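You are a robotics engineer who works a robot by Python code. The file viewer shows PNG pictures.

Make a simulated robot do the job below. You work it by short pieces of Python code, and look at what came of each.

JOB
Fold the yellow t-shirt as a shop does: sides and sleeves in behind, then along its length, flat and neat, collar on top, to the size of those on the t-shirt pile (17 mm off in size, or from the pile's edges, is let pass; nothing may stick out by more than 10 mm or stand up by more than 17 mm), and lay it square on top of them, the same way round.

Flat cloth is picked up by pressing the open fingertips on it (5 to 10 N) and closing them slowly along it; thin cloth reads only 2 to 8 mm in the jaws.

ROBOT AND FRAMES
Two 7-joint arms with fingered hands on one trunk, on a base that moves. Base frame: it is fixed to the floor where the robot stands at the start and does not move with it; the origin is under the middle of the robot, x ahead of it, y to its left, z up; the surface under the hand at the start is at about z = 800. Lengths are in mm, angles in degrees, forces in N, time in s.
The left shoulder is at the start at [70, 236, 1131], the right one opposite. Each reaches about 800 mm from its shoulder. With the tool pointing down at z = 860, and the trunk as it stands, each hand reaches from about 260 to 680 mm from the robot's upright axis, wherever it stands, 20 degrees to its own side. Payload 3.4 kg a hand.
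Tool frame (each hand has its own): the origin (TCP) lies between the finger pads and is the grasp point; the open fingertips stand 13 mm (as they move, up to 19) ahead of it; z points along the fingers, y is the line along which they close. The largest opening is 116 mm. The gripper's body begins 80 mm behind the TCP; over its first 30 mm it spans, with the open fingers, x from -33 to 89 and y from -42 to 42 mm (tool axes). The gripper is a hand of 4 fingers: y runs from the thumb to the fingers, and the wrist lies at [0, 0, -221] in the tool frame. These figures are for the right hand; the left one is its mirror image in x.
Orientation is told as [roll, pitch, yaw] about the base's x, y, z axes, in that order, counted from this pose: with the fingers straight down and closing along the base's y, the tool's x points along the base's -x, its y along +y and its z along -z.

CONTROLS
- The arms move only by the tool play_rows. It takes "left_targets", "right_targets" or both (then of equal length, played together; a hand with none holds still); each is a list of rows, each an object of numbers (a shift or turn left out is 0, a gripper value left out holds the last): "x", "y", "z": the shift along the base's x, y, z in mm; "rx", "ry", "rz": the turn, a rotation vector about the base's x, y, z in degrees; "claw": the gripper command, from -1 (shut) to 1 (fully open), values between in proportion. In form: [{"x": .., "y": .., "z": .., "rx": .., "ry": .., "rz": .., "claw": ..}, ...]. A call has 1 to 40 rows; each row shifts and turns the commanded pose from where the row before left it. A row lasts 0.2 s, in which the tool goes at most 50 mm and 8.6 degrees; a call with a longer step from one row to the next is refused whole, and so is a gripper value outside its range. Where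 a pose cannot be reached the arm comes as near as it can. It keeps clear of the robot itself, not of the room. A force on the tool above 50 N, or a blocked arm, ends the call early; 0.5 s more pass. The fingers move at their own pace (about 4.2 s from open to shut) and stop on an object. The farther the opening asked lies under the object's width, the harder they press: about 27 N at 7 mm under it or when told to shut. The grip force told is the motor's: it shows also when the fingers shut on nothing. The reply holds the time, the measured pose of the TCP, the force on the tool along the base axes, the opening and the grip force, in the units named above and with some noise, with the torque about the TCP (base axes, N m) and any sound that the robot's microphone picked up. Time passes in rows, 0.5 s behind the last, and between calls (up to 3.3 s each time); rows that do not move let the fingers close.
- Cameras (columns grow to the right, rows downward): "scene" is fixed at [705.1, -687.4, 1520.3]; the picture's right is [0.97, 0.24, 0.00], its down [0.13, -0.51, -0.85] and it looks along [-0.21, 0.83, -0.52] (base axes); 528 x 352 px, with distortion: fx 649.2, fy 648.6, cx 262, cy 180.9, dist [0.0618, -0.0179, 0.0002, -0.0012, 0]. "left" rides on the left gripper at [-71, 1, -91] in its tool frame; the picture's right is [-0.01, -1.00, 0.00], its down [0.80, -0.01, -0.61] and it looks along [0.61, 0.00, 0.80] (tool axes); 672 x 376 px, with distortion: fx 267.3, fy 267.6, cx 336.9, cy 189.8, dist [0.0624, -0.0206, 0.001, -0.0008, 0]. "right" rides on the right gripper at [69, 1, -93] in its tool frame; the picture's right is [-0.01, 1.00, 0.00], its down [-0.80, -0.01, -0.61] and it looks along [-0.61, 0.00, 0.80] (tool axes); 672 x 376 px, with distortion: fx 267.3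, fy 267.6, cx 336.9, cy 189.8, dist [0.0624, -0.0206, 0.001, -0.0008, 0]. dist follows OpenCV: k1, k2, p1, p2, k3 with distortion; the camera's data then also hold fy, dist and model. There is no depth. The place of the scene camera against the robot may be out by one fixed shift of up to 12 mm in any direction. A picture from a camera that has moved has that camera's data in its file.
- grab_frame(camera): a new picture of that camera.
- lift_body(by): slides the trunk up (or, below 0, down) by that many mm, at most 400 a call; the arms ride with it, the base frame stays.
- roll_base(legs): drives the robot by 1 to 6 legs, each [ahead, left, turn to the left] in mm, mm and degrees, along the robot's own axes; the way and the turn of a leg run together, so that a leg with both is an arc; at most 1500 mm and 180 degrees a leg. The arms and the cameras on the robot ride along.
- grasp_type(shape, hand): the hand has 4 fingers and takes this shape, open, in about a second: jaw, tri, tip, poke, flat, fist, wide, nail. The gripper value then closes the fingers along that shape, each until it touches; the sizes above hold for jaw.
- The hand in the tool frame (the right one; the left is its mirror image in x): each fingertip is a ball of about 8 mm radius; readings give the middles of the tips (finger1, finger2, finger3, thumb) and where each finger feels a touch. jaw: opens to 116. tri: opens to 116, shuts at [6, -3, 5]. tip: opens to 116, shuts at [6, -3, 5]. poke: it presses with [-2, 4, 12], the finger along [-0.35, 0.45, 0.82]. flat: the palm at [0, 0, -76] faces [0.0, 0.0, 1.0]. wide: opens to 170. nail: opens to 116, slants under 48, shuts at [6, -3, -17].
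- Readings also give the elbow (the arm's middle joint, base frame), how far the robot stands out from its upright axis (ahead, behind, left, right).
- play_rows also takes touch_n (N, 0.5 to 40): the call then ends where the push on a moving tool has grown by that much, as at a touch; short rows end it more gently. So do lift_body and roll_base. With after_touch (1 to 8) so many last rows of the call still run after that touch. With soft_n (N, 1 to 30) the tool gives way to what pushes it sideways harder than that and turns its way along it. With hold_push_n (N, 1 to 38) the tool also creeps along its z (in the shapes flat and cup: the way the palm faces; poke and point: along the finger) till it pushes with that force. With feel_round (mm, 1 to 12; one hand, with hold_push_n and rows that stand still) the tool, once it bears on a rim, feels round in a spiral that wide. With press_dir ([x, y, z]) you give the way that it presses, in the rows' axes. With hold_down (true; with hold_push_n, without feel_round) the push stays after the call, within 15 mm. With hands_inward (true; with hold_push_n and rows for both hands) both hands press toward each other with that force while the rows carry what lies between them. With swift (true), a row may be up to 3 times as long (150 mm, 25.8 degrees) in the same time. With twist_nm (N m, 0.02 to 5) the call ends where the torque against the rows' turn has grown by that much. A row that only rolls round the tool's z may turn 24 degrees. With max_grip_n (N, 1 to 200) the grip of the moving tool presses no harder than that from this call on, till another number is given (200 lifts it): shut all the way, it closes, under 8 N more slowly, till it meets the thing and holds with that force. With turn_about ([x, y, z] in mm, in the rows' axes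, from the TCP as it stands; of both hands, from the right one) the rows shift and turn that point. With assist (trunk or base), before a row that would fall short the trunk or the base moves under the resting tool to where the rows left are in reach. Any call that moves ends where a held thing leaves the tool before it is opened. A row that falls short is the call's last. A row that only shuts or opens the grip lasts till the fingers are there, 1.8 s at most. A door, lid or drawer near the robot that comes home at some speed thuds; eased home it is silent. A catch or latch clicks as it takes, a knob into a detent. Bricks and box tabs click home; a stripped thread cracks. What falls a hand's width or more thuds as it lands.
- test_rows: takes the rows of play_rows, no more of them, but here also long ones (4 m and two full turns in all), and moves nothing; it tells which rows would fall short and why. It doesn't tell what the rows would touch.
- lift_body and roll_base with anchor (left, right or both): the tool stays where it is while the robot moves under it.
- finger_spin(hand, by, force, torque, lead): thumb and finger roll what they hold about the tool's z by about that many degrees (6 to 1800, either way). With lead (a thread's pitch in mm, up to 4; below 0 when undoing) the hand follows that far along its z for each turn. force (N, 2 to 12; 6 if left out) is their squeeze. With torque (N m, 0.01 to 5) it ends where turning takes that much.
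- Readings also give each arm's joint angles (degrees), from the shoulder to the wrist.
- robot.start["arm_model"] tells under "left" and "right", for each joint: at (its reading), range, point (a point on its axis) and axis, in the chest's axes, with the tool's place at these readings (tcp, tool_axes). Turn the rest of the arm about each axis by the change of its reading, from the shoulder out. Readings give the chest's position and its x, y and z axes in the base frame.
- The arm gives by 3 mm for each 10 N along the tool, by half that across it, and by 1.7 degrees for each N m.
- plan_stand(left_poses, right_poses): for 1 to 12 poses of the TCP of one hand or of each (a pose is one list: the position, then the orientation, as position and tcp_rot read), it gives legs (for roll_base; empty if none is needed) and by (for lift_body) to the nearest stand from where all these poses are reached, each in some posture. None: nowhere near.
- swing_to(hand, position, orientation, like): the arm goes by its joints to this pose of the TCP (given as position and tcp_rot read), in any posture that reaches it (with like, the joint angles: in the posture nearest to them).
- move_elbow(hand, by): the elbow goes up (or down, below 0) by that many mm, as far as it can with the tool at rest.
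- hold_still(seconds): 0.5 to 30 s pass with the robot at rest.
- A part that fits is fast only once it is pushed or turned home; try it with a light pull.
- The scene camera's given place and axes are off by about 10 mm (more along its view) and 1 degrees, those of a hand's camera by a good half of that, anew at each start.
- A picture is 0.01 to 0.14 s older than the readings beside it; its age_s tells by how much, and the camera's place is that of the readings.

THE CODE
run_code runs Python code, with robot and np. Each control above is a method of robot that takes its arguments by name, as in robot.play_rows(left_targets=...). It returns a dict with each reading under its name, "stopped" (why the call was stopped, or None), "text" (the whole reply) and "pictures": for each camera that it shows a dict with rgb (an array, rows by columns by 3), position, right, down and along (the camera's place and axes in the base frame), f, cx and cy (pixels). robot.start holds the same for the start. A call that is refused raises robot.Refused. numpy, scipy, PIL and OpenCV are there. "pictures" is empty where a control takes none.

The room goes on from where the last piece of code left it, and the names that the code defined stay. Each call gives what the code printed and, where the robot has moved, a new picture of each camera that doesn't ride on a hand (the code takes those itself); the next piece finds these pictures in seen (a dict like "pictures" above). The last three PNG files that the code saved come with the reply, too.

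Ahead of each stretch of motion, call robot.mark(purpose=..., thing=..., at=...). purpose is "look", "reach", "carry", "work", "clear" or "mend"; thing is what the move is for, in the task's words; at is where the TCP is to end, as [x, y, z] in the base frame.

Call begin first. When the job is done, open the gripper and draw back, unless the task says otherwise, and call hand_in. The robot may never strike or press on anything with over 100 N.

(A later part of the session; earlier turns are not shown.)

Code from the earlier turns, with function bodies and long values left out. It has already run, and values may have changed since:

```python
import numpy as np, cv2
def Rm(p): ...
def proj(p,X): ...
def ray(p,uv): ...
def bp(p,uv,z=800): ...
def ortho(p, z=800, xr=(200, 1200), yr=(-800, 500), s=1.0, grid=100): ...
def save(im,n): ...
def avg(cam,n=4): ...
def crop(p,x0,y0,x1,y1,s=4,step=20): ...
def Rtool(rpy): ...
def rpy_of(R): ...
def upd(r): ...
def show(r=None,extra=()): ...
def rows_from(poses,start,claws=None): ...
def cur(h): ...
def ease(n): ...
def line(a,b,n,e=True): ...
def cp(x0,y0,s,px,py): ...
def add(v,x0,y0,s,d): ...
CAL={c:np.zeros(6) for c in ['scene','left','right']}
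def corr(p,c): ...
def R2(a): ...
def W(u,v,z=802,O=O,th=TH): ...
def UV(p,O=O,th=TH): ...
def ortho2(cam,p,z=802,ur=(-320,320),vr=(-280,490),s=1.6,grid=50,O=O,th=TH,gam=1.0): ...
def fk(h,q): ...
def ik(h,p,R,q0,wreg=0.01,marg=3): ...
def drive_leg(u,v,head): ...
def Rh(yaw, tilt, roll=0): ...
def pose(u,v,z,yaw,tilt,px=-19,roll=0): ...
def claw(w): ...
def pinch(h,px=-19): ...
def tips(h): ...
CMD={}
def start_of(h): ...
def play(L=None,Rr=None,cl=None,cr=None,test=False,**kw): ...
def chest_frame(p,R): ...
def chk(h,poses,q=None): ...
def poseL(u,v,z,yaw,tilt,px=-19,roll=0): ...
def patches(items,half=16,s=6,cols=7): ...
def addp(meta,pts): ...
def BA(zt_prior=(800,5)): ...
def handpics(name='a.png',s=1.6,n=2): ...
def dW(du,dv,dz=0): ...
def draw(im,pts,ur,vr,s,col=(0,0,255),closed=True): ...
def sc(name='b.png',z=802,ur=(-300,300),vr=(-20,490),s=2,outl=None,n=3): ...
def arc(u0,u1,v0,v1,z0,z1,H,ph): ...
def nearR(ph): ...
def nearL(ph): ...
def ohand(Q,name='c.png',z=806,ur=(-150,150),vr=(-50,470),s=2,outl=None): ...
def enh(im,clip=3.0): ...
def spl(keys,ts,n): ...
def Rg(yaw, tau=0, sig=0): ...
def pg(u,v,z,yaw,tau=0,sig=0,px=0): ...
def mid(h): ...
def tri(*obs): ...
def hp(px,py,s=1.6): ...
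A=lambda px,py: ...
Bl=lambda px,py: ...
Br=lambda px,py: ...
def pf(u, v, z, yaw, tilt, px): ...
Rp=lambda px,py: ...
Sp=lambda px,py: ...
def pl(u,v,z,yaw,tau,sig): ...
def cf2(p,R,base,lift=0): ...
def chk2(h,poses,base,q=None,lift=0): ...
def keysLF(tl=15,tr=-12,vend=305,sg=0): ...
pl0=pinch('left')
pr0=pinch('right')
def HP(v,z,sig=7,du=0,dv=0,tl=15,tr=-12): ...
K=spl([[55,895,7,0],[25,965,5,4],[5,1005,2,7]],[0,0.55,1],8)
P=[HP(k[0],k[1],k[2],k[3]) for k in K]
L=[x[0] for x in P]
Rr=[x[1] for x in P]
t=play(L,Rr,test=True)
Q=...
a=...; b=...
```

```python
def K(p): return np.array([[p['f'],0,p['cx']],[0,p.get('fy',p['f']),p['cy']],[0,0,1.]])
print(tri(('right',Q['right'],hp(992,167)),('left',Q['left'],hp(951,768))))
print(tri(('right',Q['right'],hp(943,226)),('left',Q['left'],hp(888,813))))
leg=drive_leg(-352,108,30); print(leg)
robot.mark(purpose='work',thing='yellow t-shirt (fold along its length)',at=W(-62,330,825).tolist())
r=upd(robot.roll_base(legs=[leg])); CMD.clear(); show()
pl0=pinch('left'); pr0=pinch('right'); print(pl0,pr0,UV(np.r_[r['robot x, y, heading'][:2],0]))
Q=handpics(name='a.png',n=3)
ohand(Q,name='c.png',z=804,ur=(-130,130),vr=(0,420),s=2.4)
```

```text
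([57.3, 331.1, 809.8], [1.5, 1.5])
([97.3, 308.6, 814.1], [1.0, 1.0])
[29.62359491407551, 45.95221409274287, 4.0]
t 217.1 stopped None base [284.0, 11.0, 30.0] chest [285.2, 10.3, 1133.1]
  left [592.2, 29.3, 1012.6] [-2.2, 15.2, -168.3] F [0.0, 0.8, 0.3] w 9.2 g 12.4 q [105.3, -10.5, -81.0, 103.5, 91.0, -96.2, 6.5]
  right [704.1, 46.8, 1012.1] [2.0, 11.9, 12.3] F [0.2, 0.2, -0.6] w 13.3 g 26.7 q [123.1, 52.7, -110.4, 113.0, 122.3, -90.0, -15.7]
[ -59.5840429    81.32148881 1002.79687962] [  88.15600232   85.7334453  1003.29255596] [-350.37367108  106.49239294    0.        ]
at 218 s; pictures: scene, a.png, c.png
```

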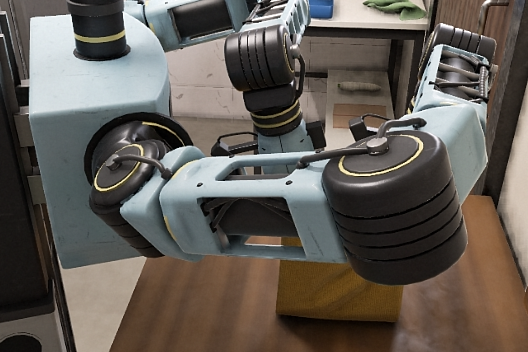

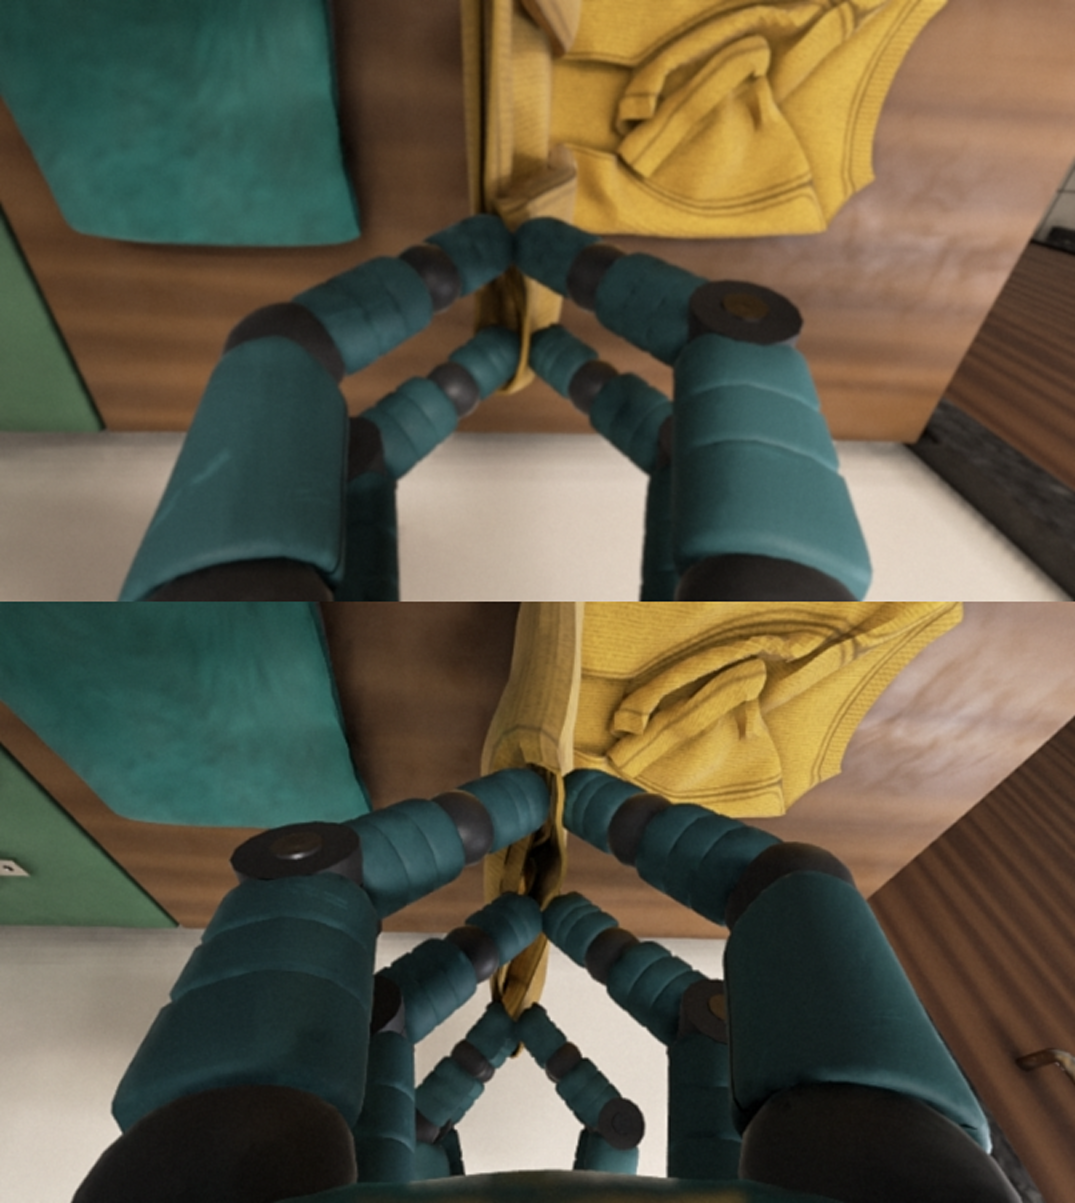

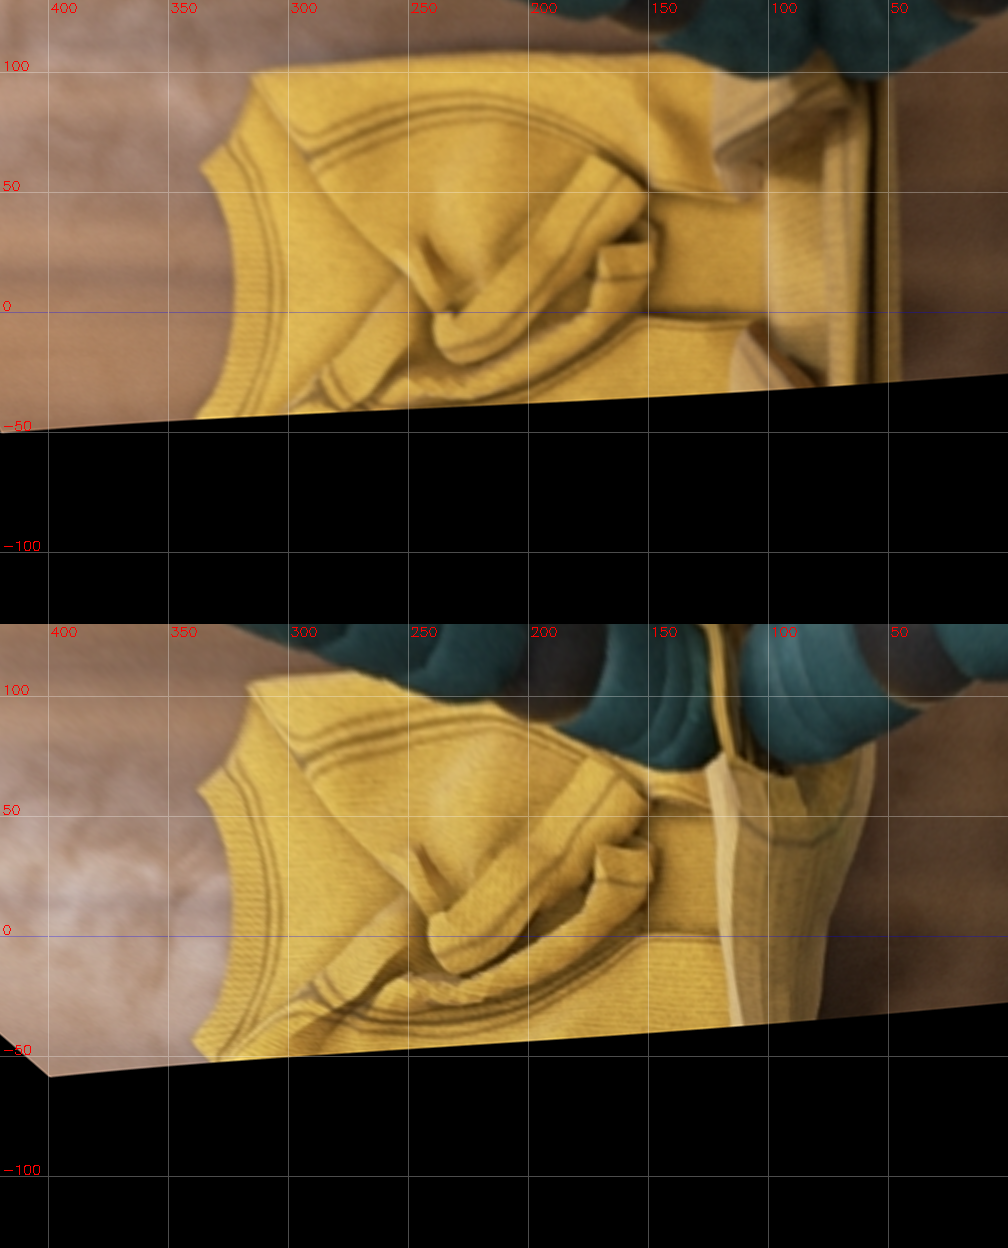

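```python
KK=spl([[83.5,1003,2,21,-4.5,4],[130,997,0,20,-4,3],[180,975,-3,19,-3.3,1.5],[230,931,-6,19,-3,0],[275,883,-9,19,-3,0],[300,856,-10,19,-3,0]],[0,0.24,0.43,0.63,0.83,1],15)
def HP2(v,z,sig,du,dv,dy=0,tl=15,tr=-12):
    return pg(-80.5+du,v+dv+2.5,z,180+dy,tl,sig,-19),pg(67+du,v-dv-2.5,z,dy,tr,sig,-19)
P=[HP2(*k) for k in KK]
L=[x[0] for x in P]; Rr=[x[1] for x in P]
print(max(np.linalg.norm([x['x'],x['y'],x['z']]) for x in rows_from(L,cur('left'))))
t=play(L,Rr,test=True)
if t.startswith('every'):
    r=play(L,Rr); show()
    Q=handpics(name='a.png',n=3)
    ohand(Q,name='c.png',z=808,ur=(-130,130),vr=(50,420),s=2.6)
```

```text
22.787391527325767
every row is in reach
left fingertips at the last pose, as now bent (base frame): [[543.0, 236.0, 860.0], [580.0, 241.0, 869.0], [578.0, 256.0, 866.0], [543.0, 252.0, 857.0]]
right fingertips at the last pose, as now bent (base frame): [[652.0, 265.0, 868.0], [688.0, 271.0, 858.0], [691.0, 256.0, 860.0], [654.0, 251.0, 868.0]]
t 226.2 stopped None base [284.0, 11.1, 30.0] chest [284.4, 13.2, 1133.5]
  left [560.2, 245.3, 866.0] [10.3, 15.0, -170.5] F [-0.3, 0.4, -0.3] w 9.2 g 12.6 q [82.5, 48.0, -95.0, 134.4, 68.9, -70.6, -23.0]
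  right [671.4, 262.2, 864.4] [-10.0, 11.8, 7.2] F [0.8, 0.3, -0.4] w 12.9 g 27.4 q [97.7, -2.7, -113.9, 60.7, 119.3, -84.8, -11.2]
at 227 s; pictures: scene, a.png, c.png
```

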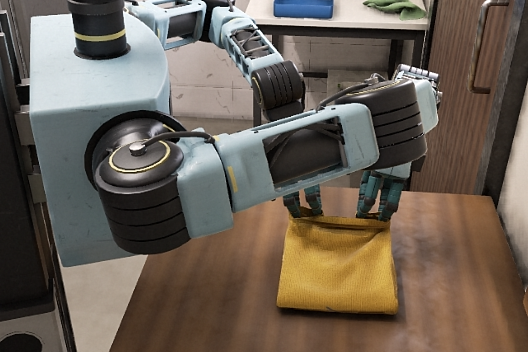

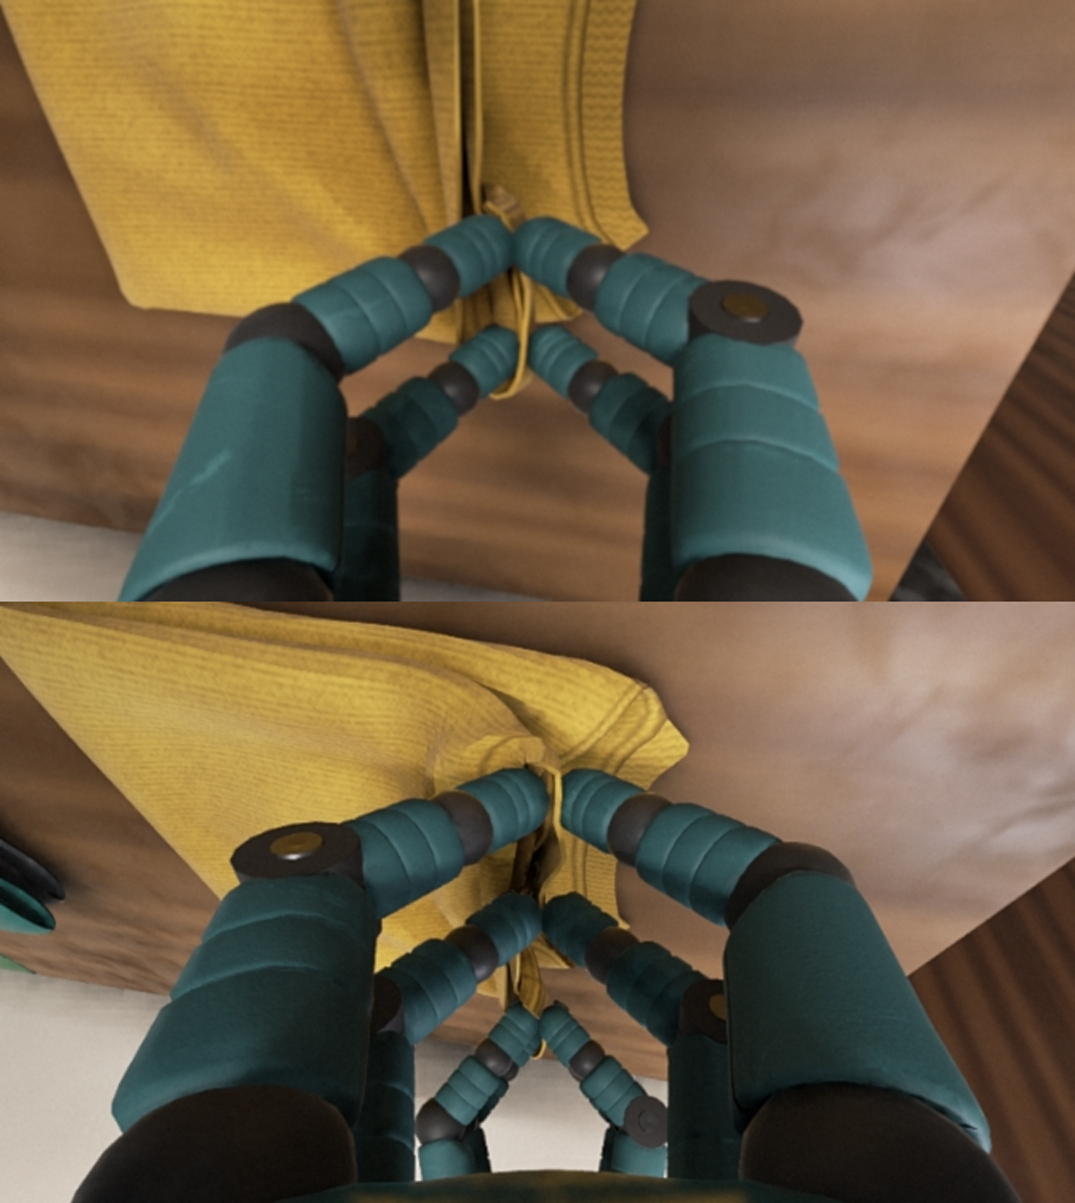

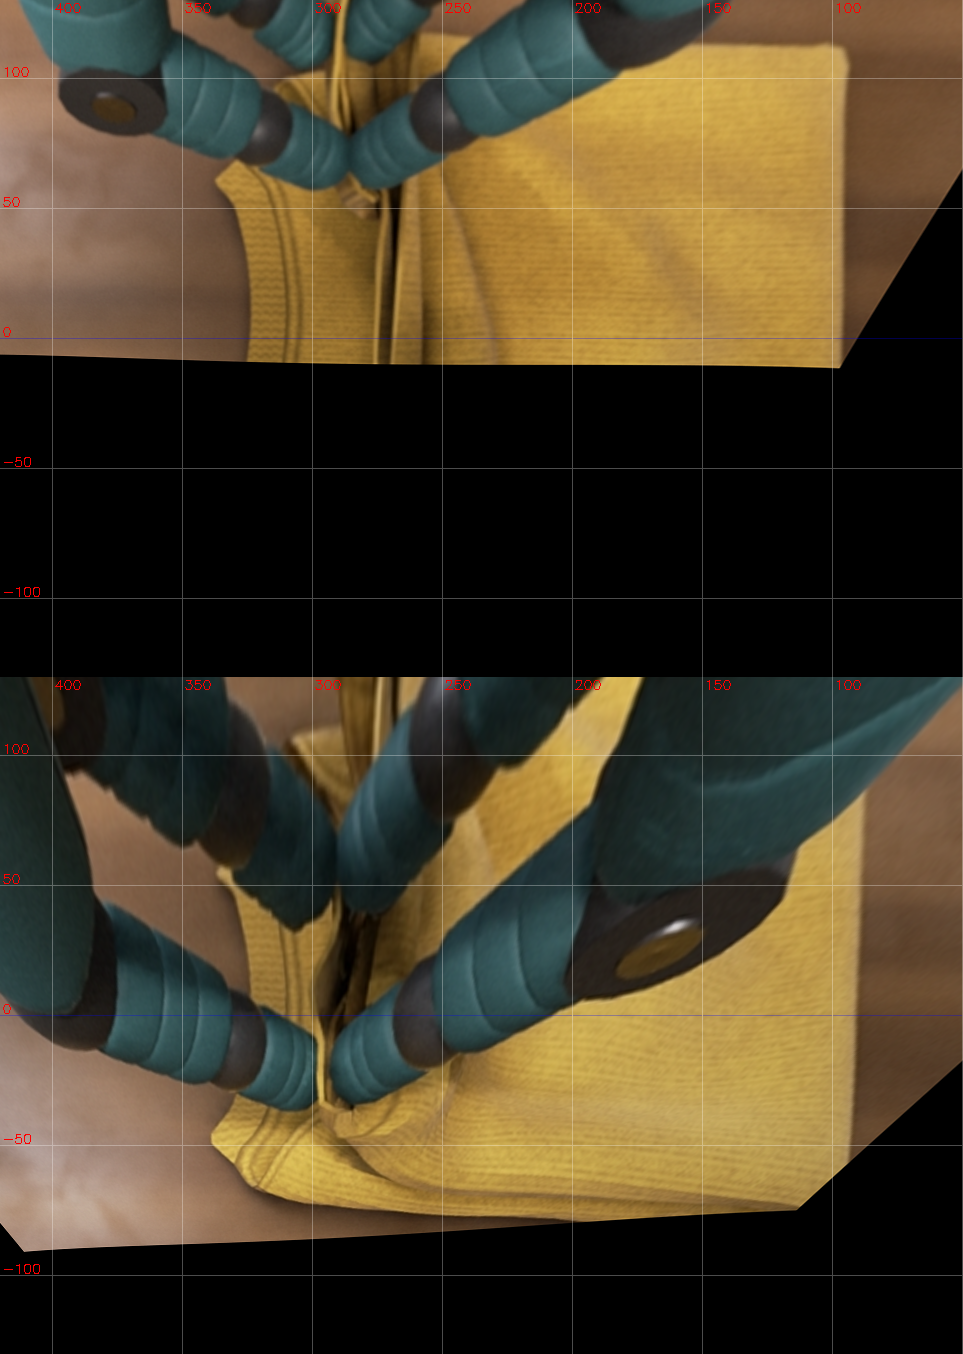

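```python
p=avg('scene',4); save(crop(p,260,185,420,325,7,20),'b.png')
im=ortho2('scene',p,808,(-130,150),(50,400),3); save(im,'c.png')
print(pinch('left'),pinch('right'))
```

```text
[-61.63942873 299.23603061 856.3306383 ] [ 85.45537869 300.97926109 855.69459405]
at 229 s; pictures: b.png, c.png
```

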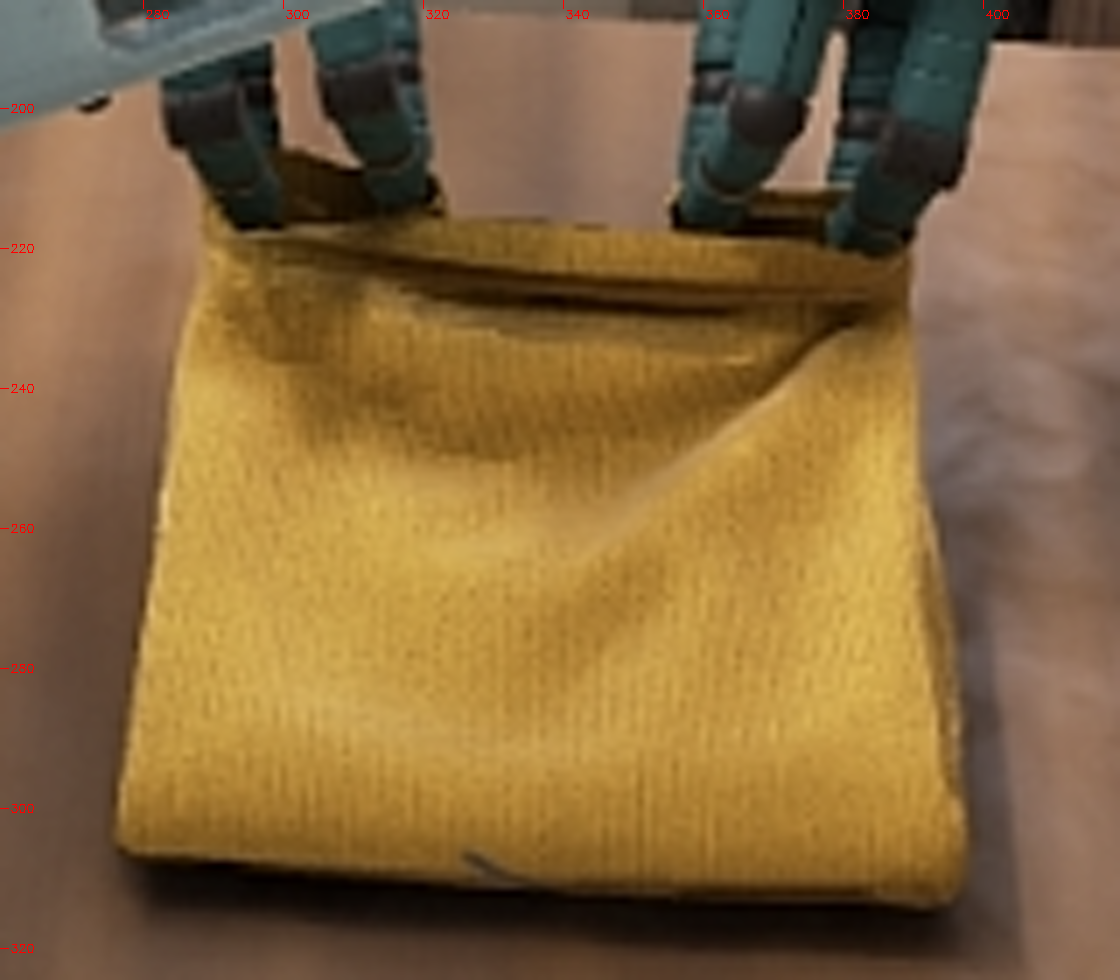

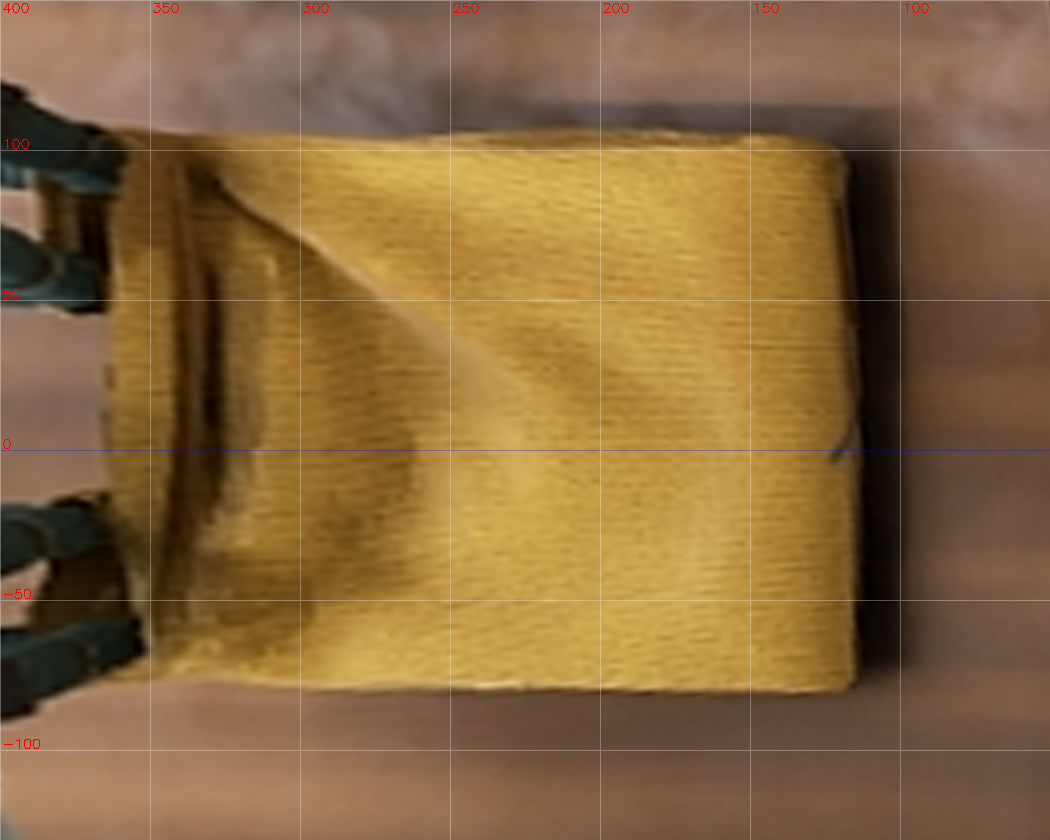

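```python
a,b=HP2(330,824,-13,19,-3,0,16,-10)
L=line(start_of('left'),a,5); Rr=line(start_of('right'),b,5)
t=play(L,Rr,test=True)
bs=(-350.4,106.5,30)
print(chk2('right',[b,HP2(352,824,-5,19,-3,0,16,-10)[1]],bs))
if t.startswith('every'):
    r=play(L,Rr); show()
    Q=handpics(name='a.png',n=3)
    ohand(Q,name='c.png',z=812,ur=(-130,130),vr=(50,420),s=2.6)
    p=avg('scene',4); save(crop(p,260,185,420,325,7,20),'b.png')
```

```text
every row is in reach
left fingertips at the last pose, as now bent (base frame): [[539.0, 266.0, 828.0], [575.0, 271.0, 838.0], [574.0, 286.0, 835.0], [539.0, 282.0, 824.0]]
right fingertips at the last pose, as now bent (base frame): [[648.0, 295.0, 834.0], [684.0, 300.0, 825.0], [686.0, 286.0, 828.0], [650.0, 281.0, 835.0]]
[([91, -16, -117, 41, 118, -89, -16], np.float64(0.0), 560), ([91, -12, -114, 47, 117, -81, -14], np.float64(0.0), 552)]
t 230.5 stopped None base [284.0, 11.1, 30.0] chest [283.9, 13.7, 1133.6]
  left [555.8, 275.6, 834.2] [13.3, 15.7, -170.0] F [-0.3, 0.8, -0.1] w 8.5 g 12.5 q [78.0, 55.9, -97.4, 132.6, 66.3, -62.6, -31.4]
  right [666.8, 292.4, 832.0] [-13.2, 9.8, 6.9] F [1.1, 0.0, -1.1] w 12.9 g 26.6 q [90.2, -15.9, -116.0, 40.1, 116.6, -88.8, -16.0]
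at 231 s; pictures: scene, a.png, c.png, b.png
```

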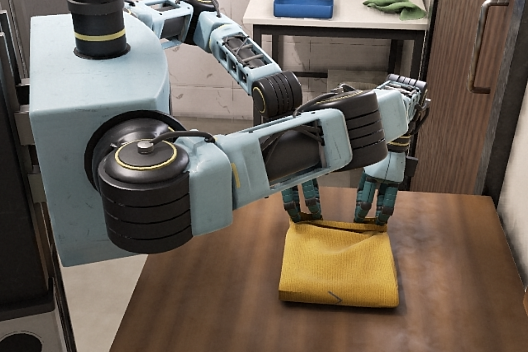

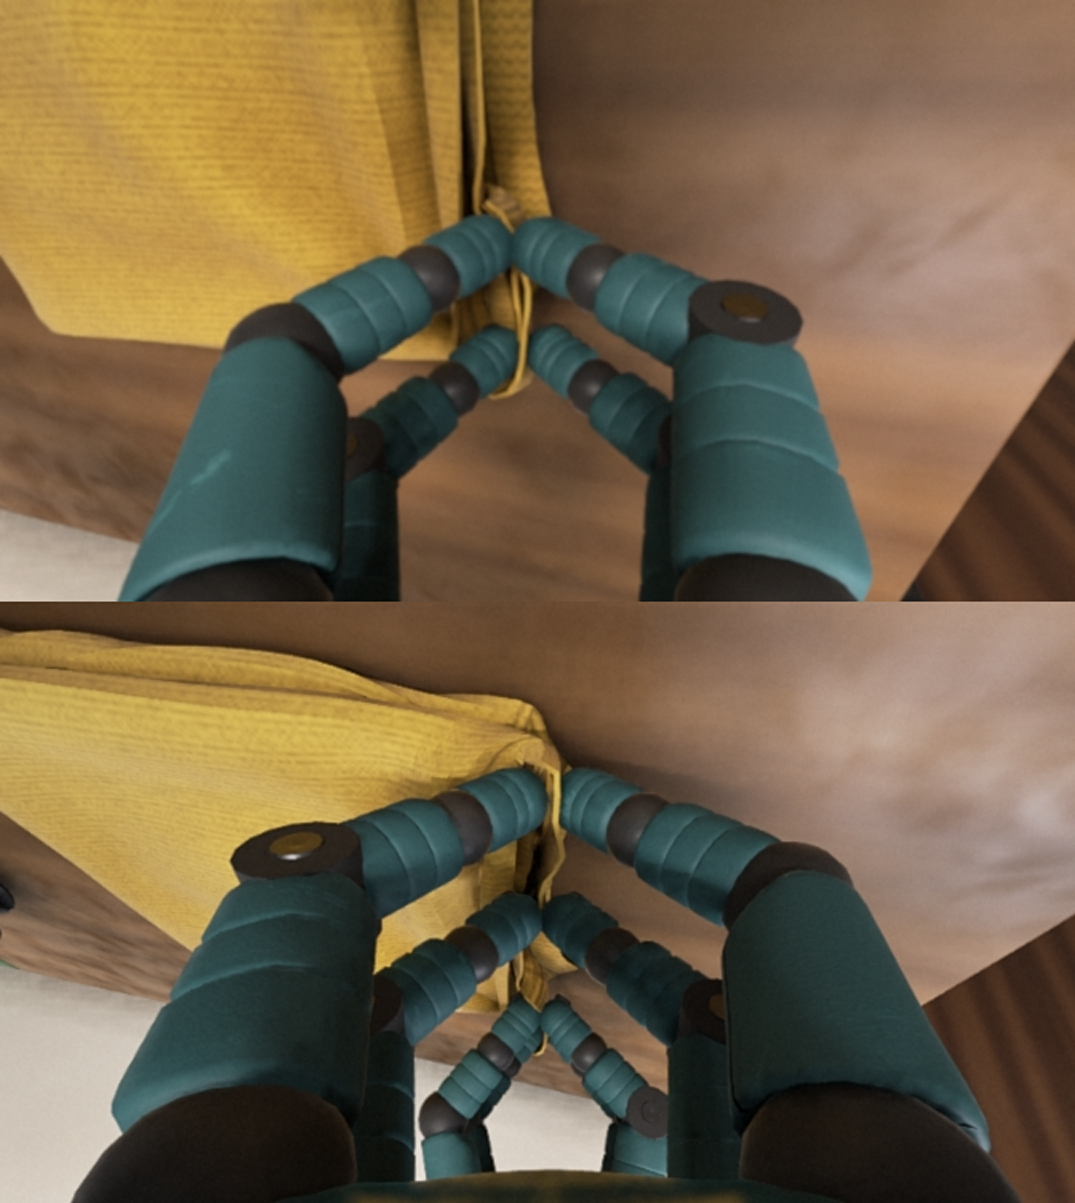

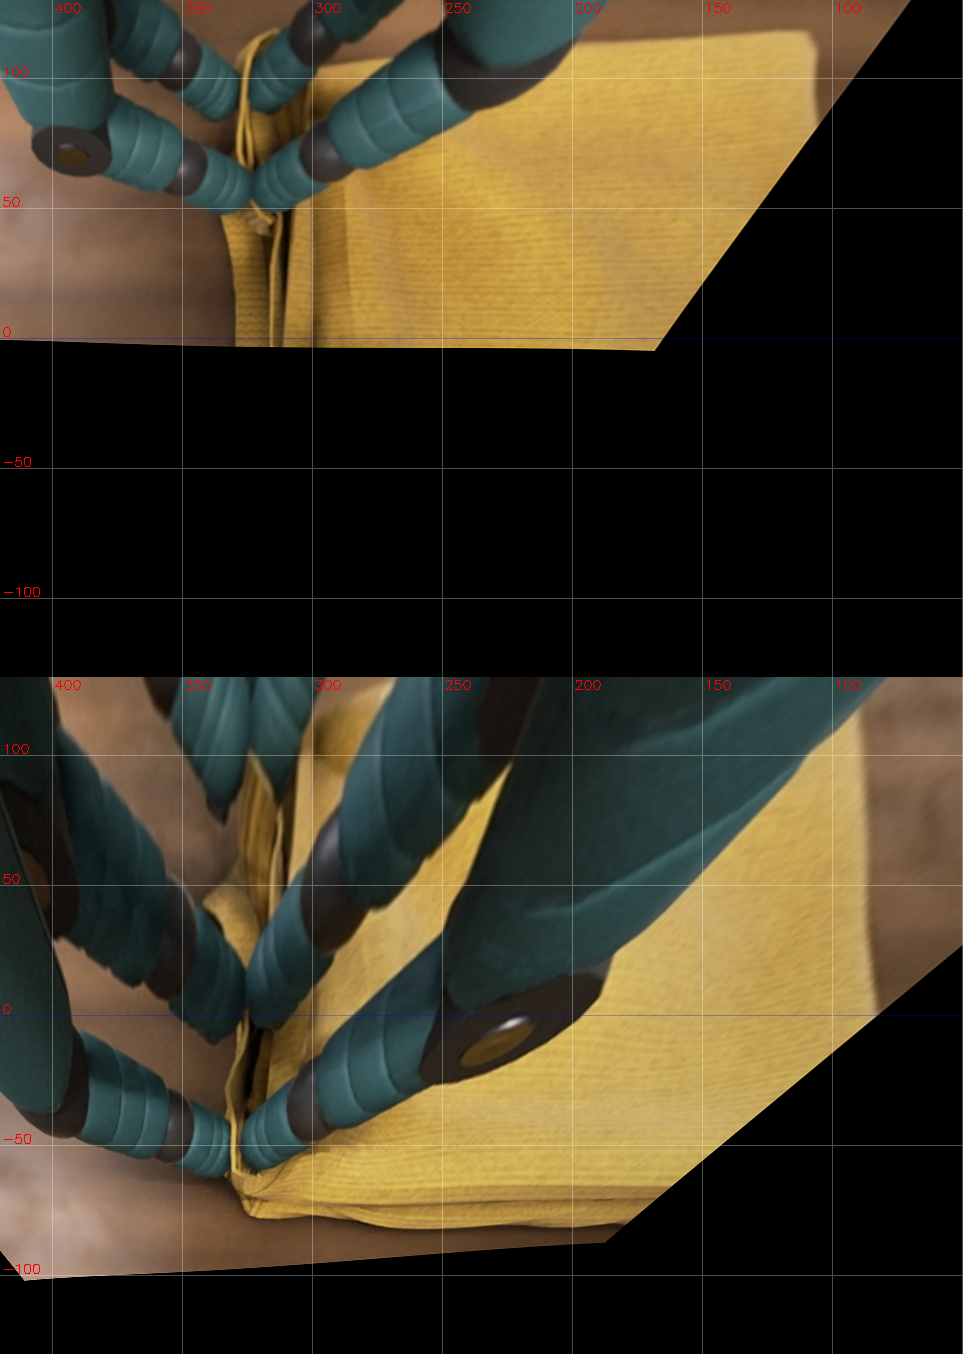

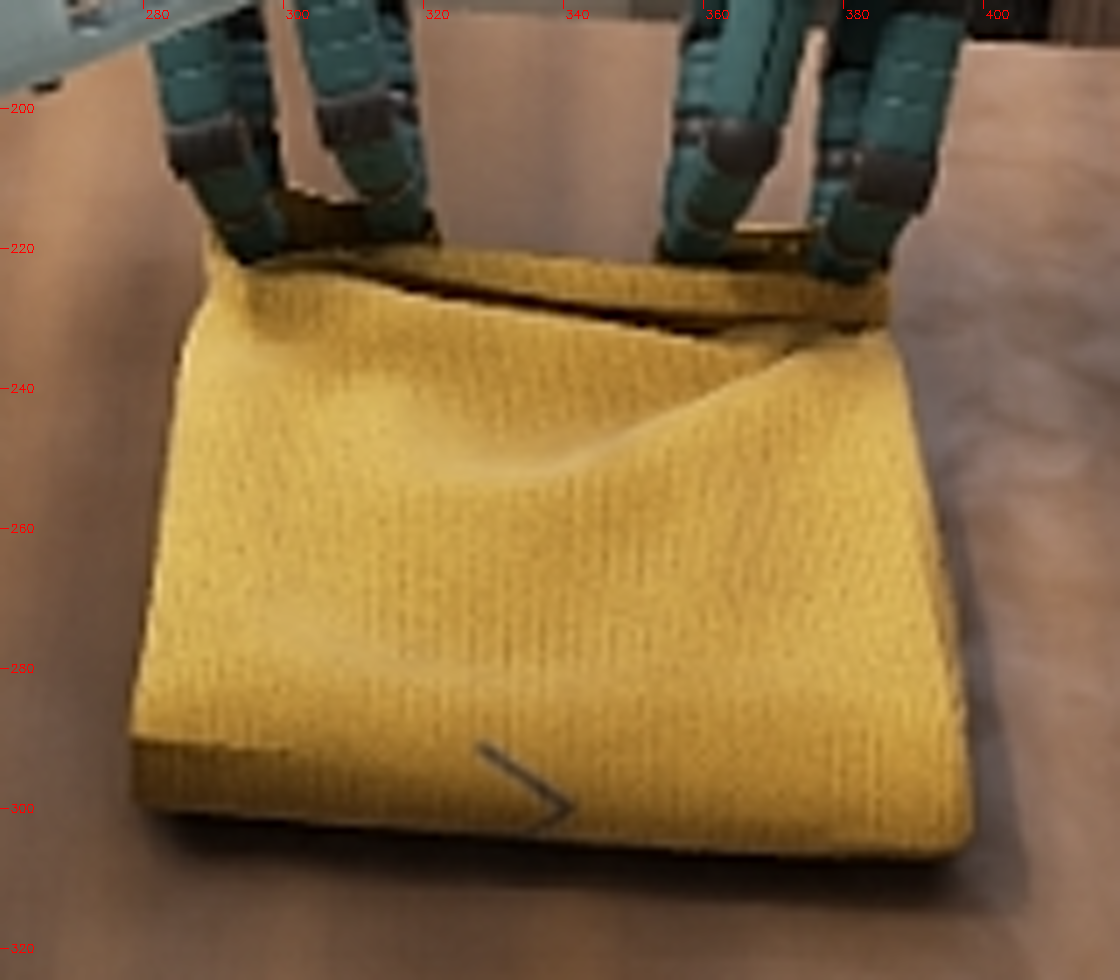

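```python
def rayUV(cam,pic,px):
    q=corr(pic,CAL[cam]); o=UV(q['position']); d=UV(q['position']+1000*ray(q,px)[0])-o
    return o,d/1000
def tri2(o1,o2,ax=(1,2)):
    (a,da),(b,db)=rayUV(*o1),rayUV(*o2); ax=list(ax)
    t=np.linalg.solve(np.c_[da[ax],-db[ax]],(b-a)[ax]); return (a+t[0]*da).round(1),(b+t[1]*db).round(1)
s=lambda x,y:cp(260,185,7,x,y)
print('back hem',tri2(('scene',p,s(560,254)),('right',Q['right'],hp(478,80))))
print('front hem',tri2(('scene',p,s(560,300)),('right',Q['right'],hp(461,80))))
print('ridge',tri2(('scene',p,s(560,322)),('right',Q['right'],hp(425,80))))
print('loop top',rayUV('scene',p,s(560,842)), rayUV('right',Q['right'],hp(20,290)))
save(np.hstack([enh(crop(Q['right'],200,0,380,260,4,20),2),enh(crop(Q['left'],250,40,430,300,4,20),2)]),'a.png')
```

```text
back hem (array([ 15. , 321.3, 828.8]), array([ 13. , 321.3, 828.8]))
front hem (array([ 15.6, 313.7, 820. ]), array([ 13.2, 313.7, 820. ]))
ridge (array([ 15.6, 304.3, 820. ]), array([ 13.4, 304.3, 820. ]))
loop top (array([ -29.84381869, -622.25324768, 1498.76732862]), array([ 0.04541422,  0.73544696, -0.67605866])) (array([ 11.99862333, 358.38027596, 931.91909848]), array([ 0.29161014, -0.86452306, -0.4093451 ]))
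at 231 s; pictures: a.png
```

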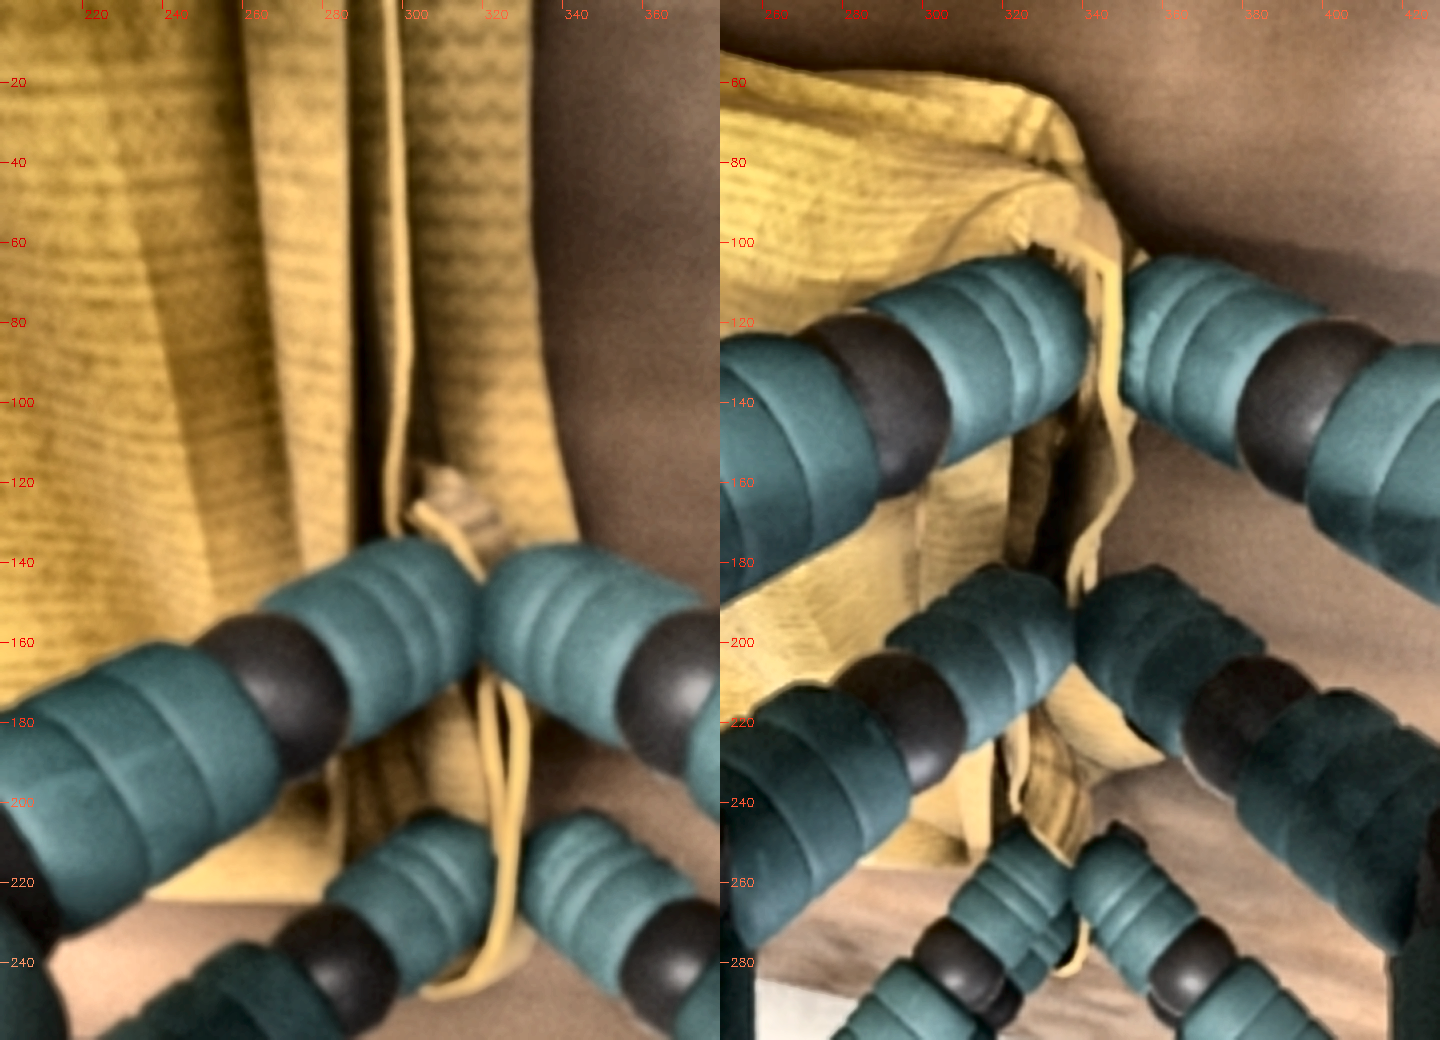

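```python
robot.mark(purpose='clear',thing='hem of the yellow t-shirt (let go and wipe it down)',at=W(-62,358,860).tolist())
ks=[(333,823,-13,12),(337,823,-12,20),(339,823,-11,24),(345,822,-9,24),(352,821,-7,24),(358,821,-5,24),(360,826,-4,24),(358,846,-2,24),(350,868,0,24),(345,880,0,24)]
P=[HP2(k[0],k[1],k[2],19,-3,0,16,-10) for k in ks]; cl=[claw(k[3]) for k in ks]
L=[x[0] for x in P]; Rr=[x[1] for x in P]
t=play(L,Rr,cl,cl,test=True)
if t.startswith('every'):
    r=play(L,Rr,cl,cl); show()
    Q=handpics(name='a.png',n=3)
    ohand(Q,name='c.png',z=812,ur=(-130,130),vr=(50,420),s=2.6)
    p=avg('scene',4); save(crop(p,260,185,420,325,7,20),'b.png')
```

```text
every row is in reach
left fingertips at the last pose, as now bent (base frame): [[537.0, 280.0, 883.0], [574.0, 284.0, 892.0], [572.0, 299.0, 892.0], [536.0, 296.0, 882.0]]
right fingertips at the last pose, as now bent (base frame): [[646.0, 308.0, 891.0], [682.0, 315.0, 883.0], [684.0, 300.0, 883.0], [648.0, 294.0, 889.0]]
t 233.2 stopped None base [284.0, 11.1, 30.0] chest [284.3, 13.4, 1132.6]
  left [554.0, 288.4, 890.1] [0.2, 16.1, -172.0] F [-0.2, 1.0, -0.1] w 24.7 g 0.0 q [87.7, 50.1, -94.2, 136.3, 69.9, -80.0, -24.0]
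  right [665.1, 305.6, 887.7] [0.0, 9.8, 8.0] F [0.6, 0.6, -1.1] w 24.8 g 0.0 q [100.3, -2.9, -111.5, 61.6, 119.9, -77.5, -10.2]
at 233 s; pictures: scene, a.png, c.png, b.png
```

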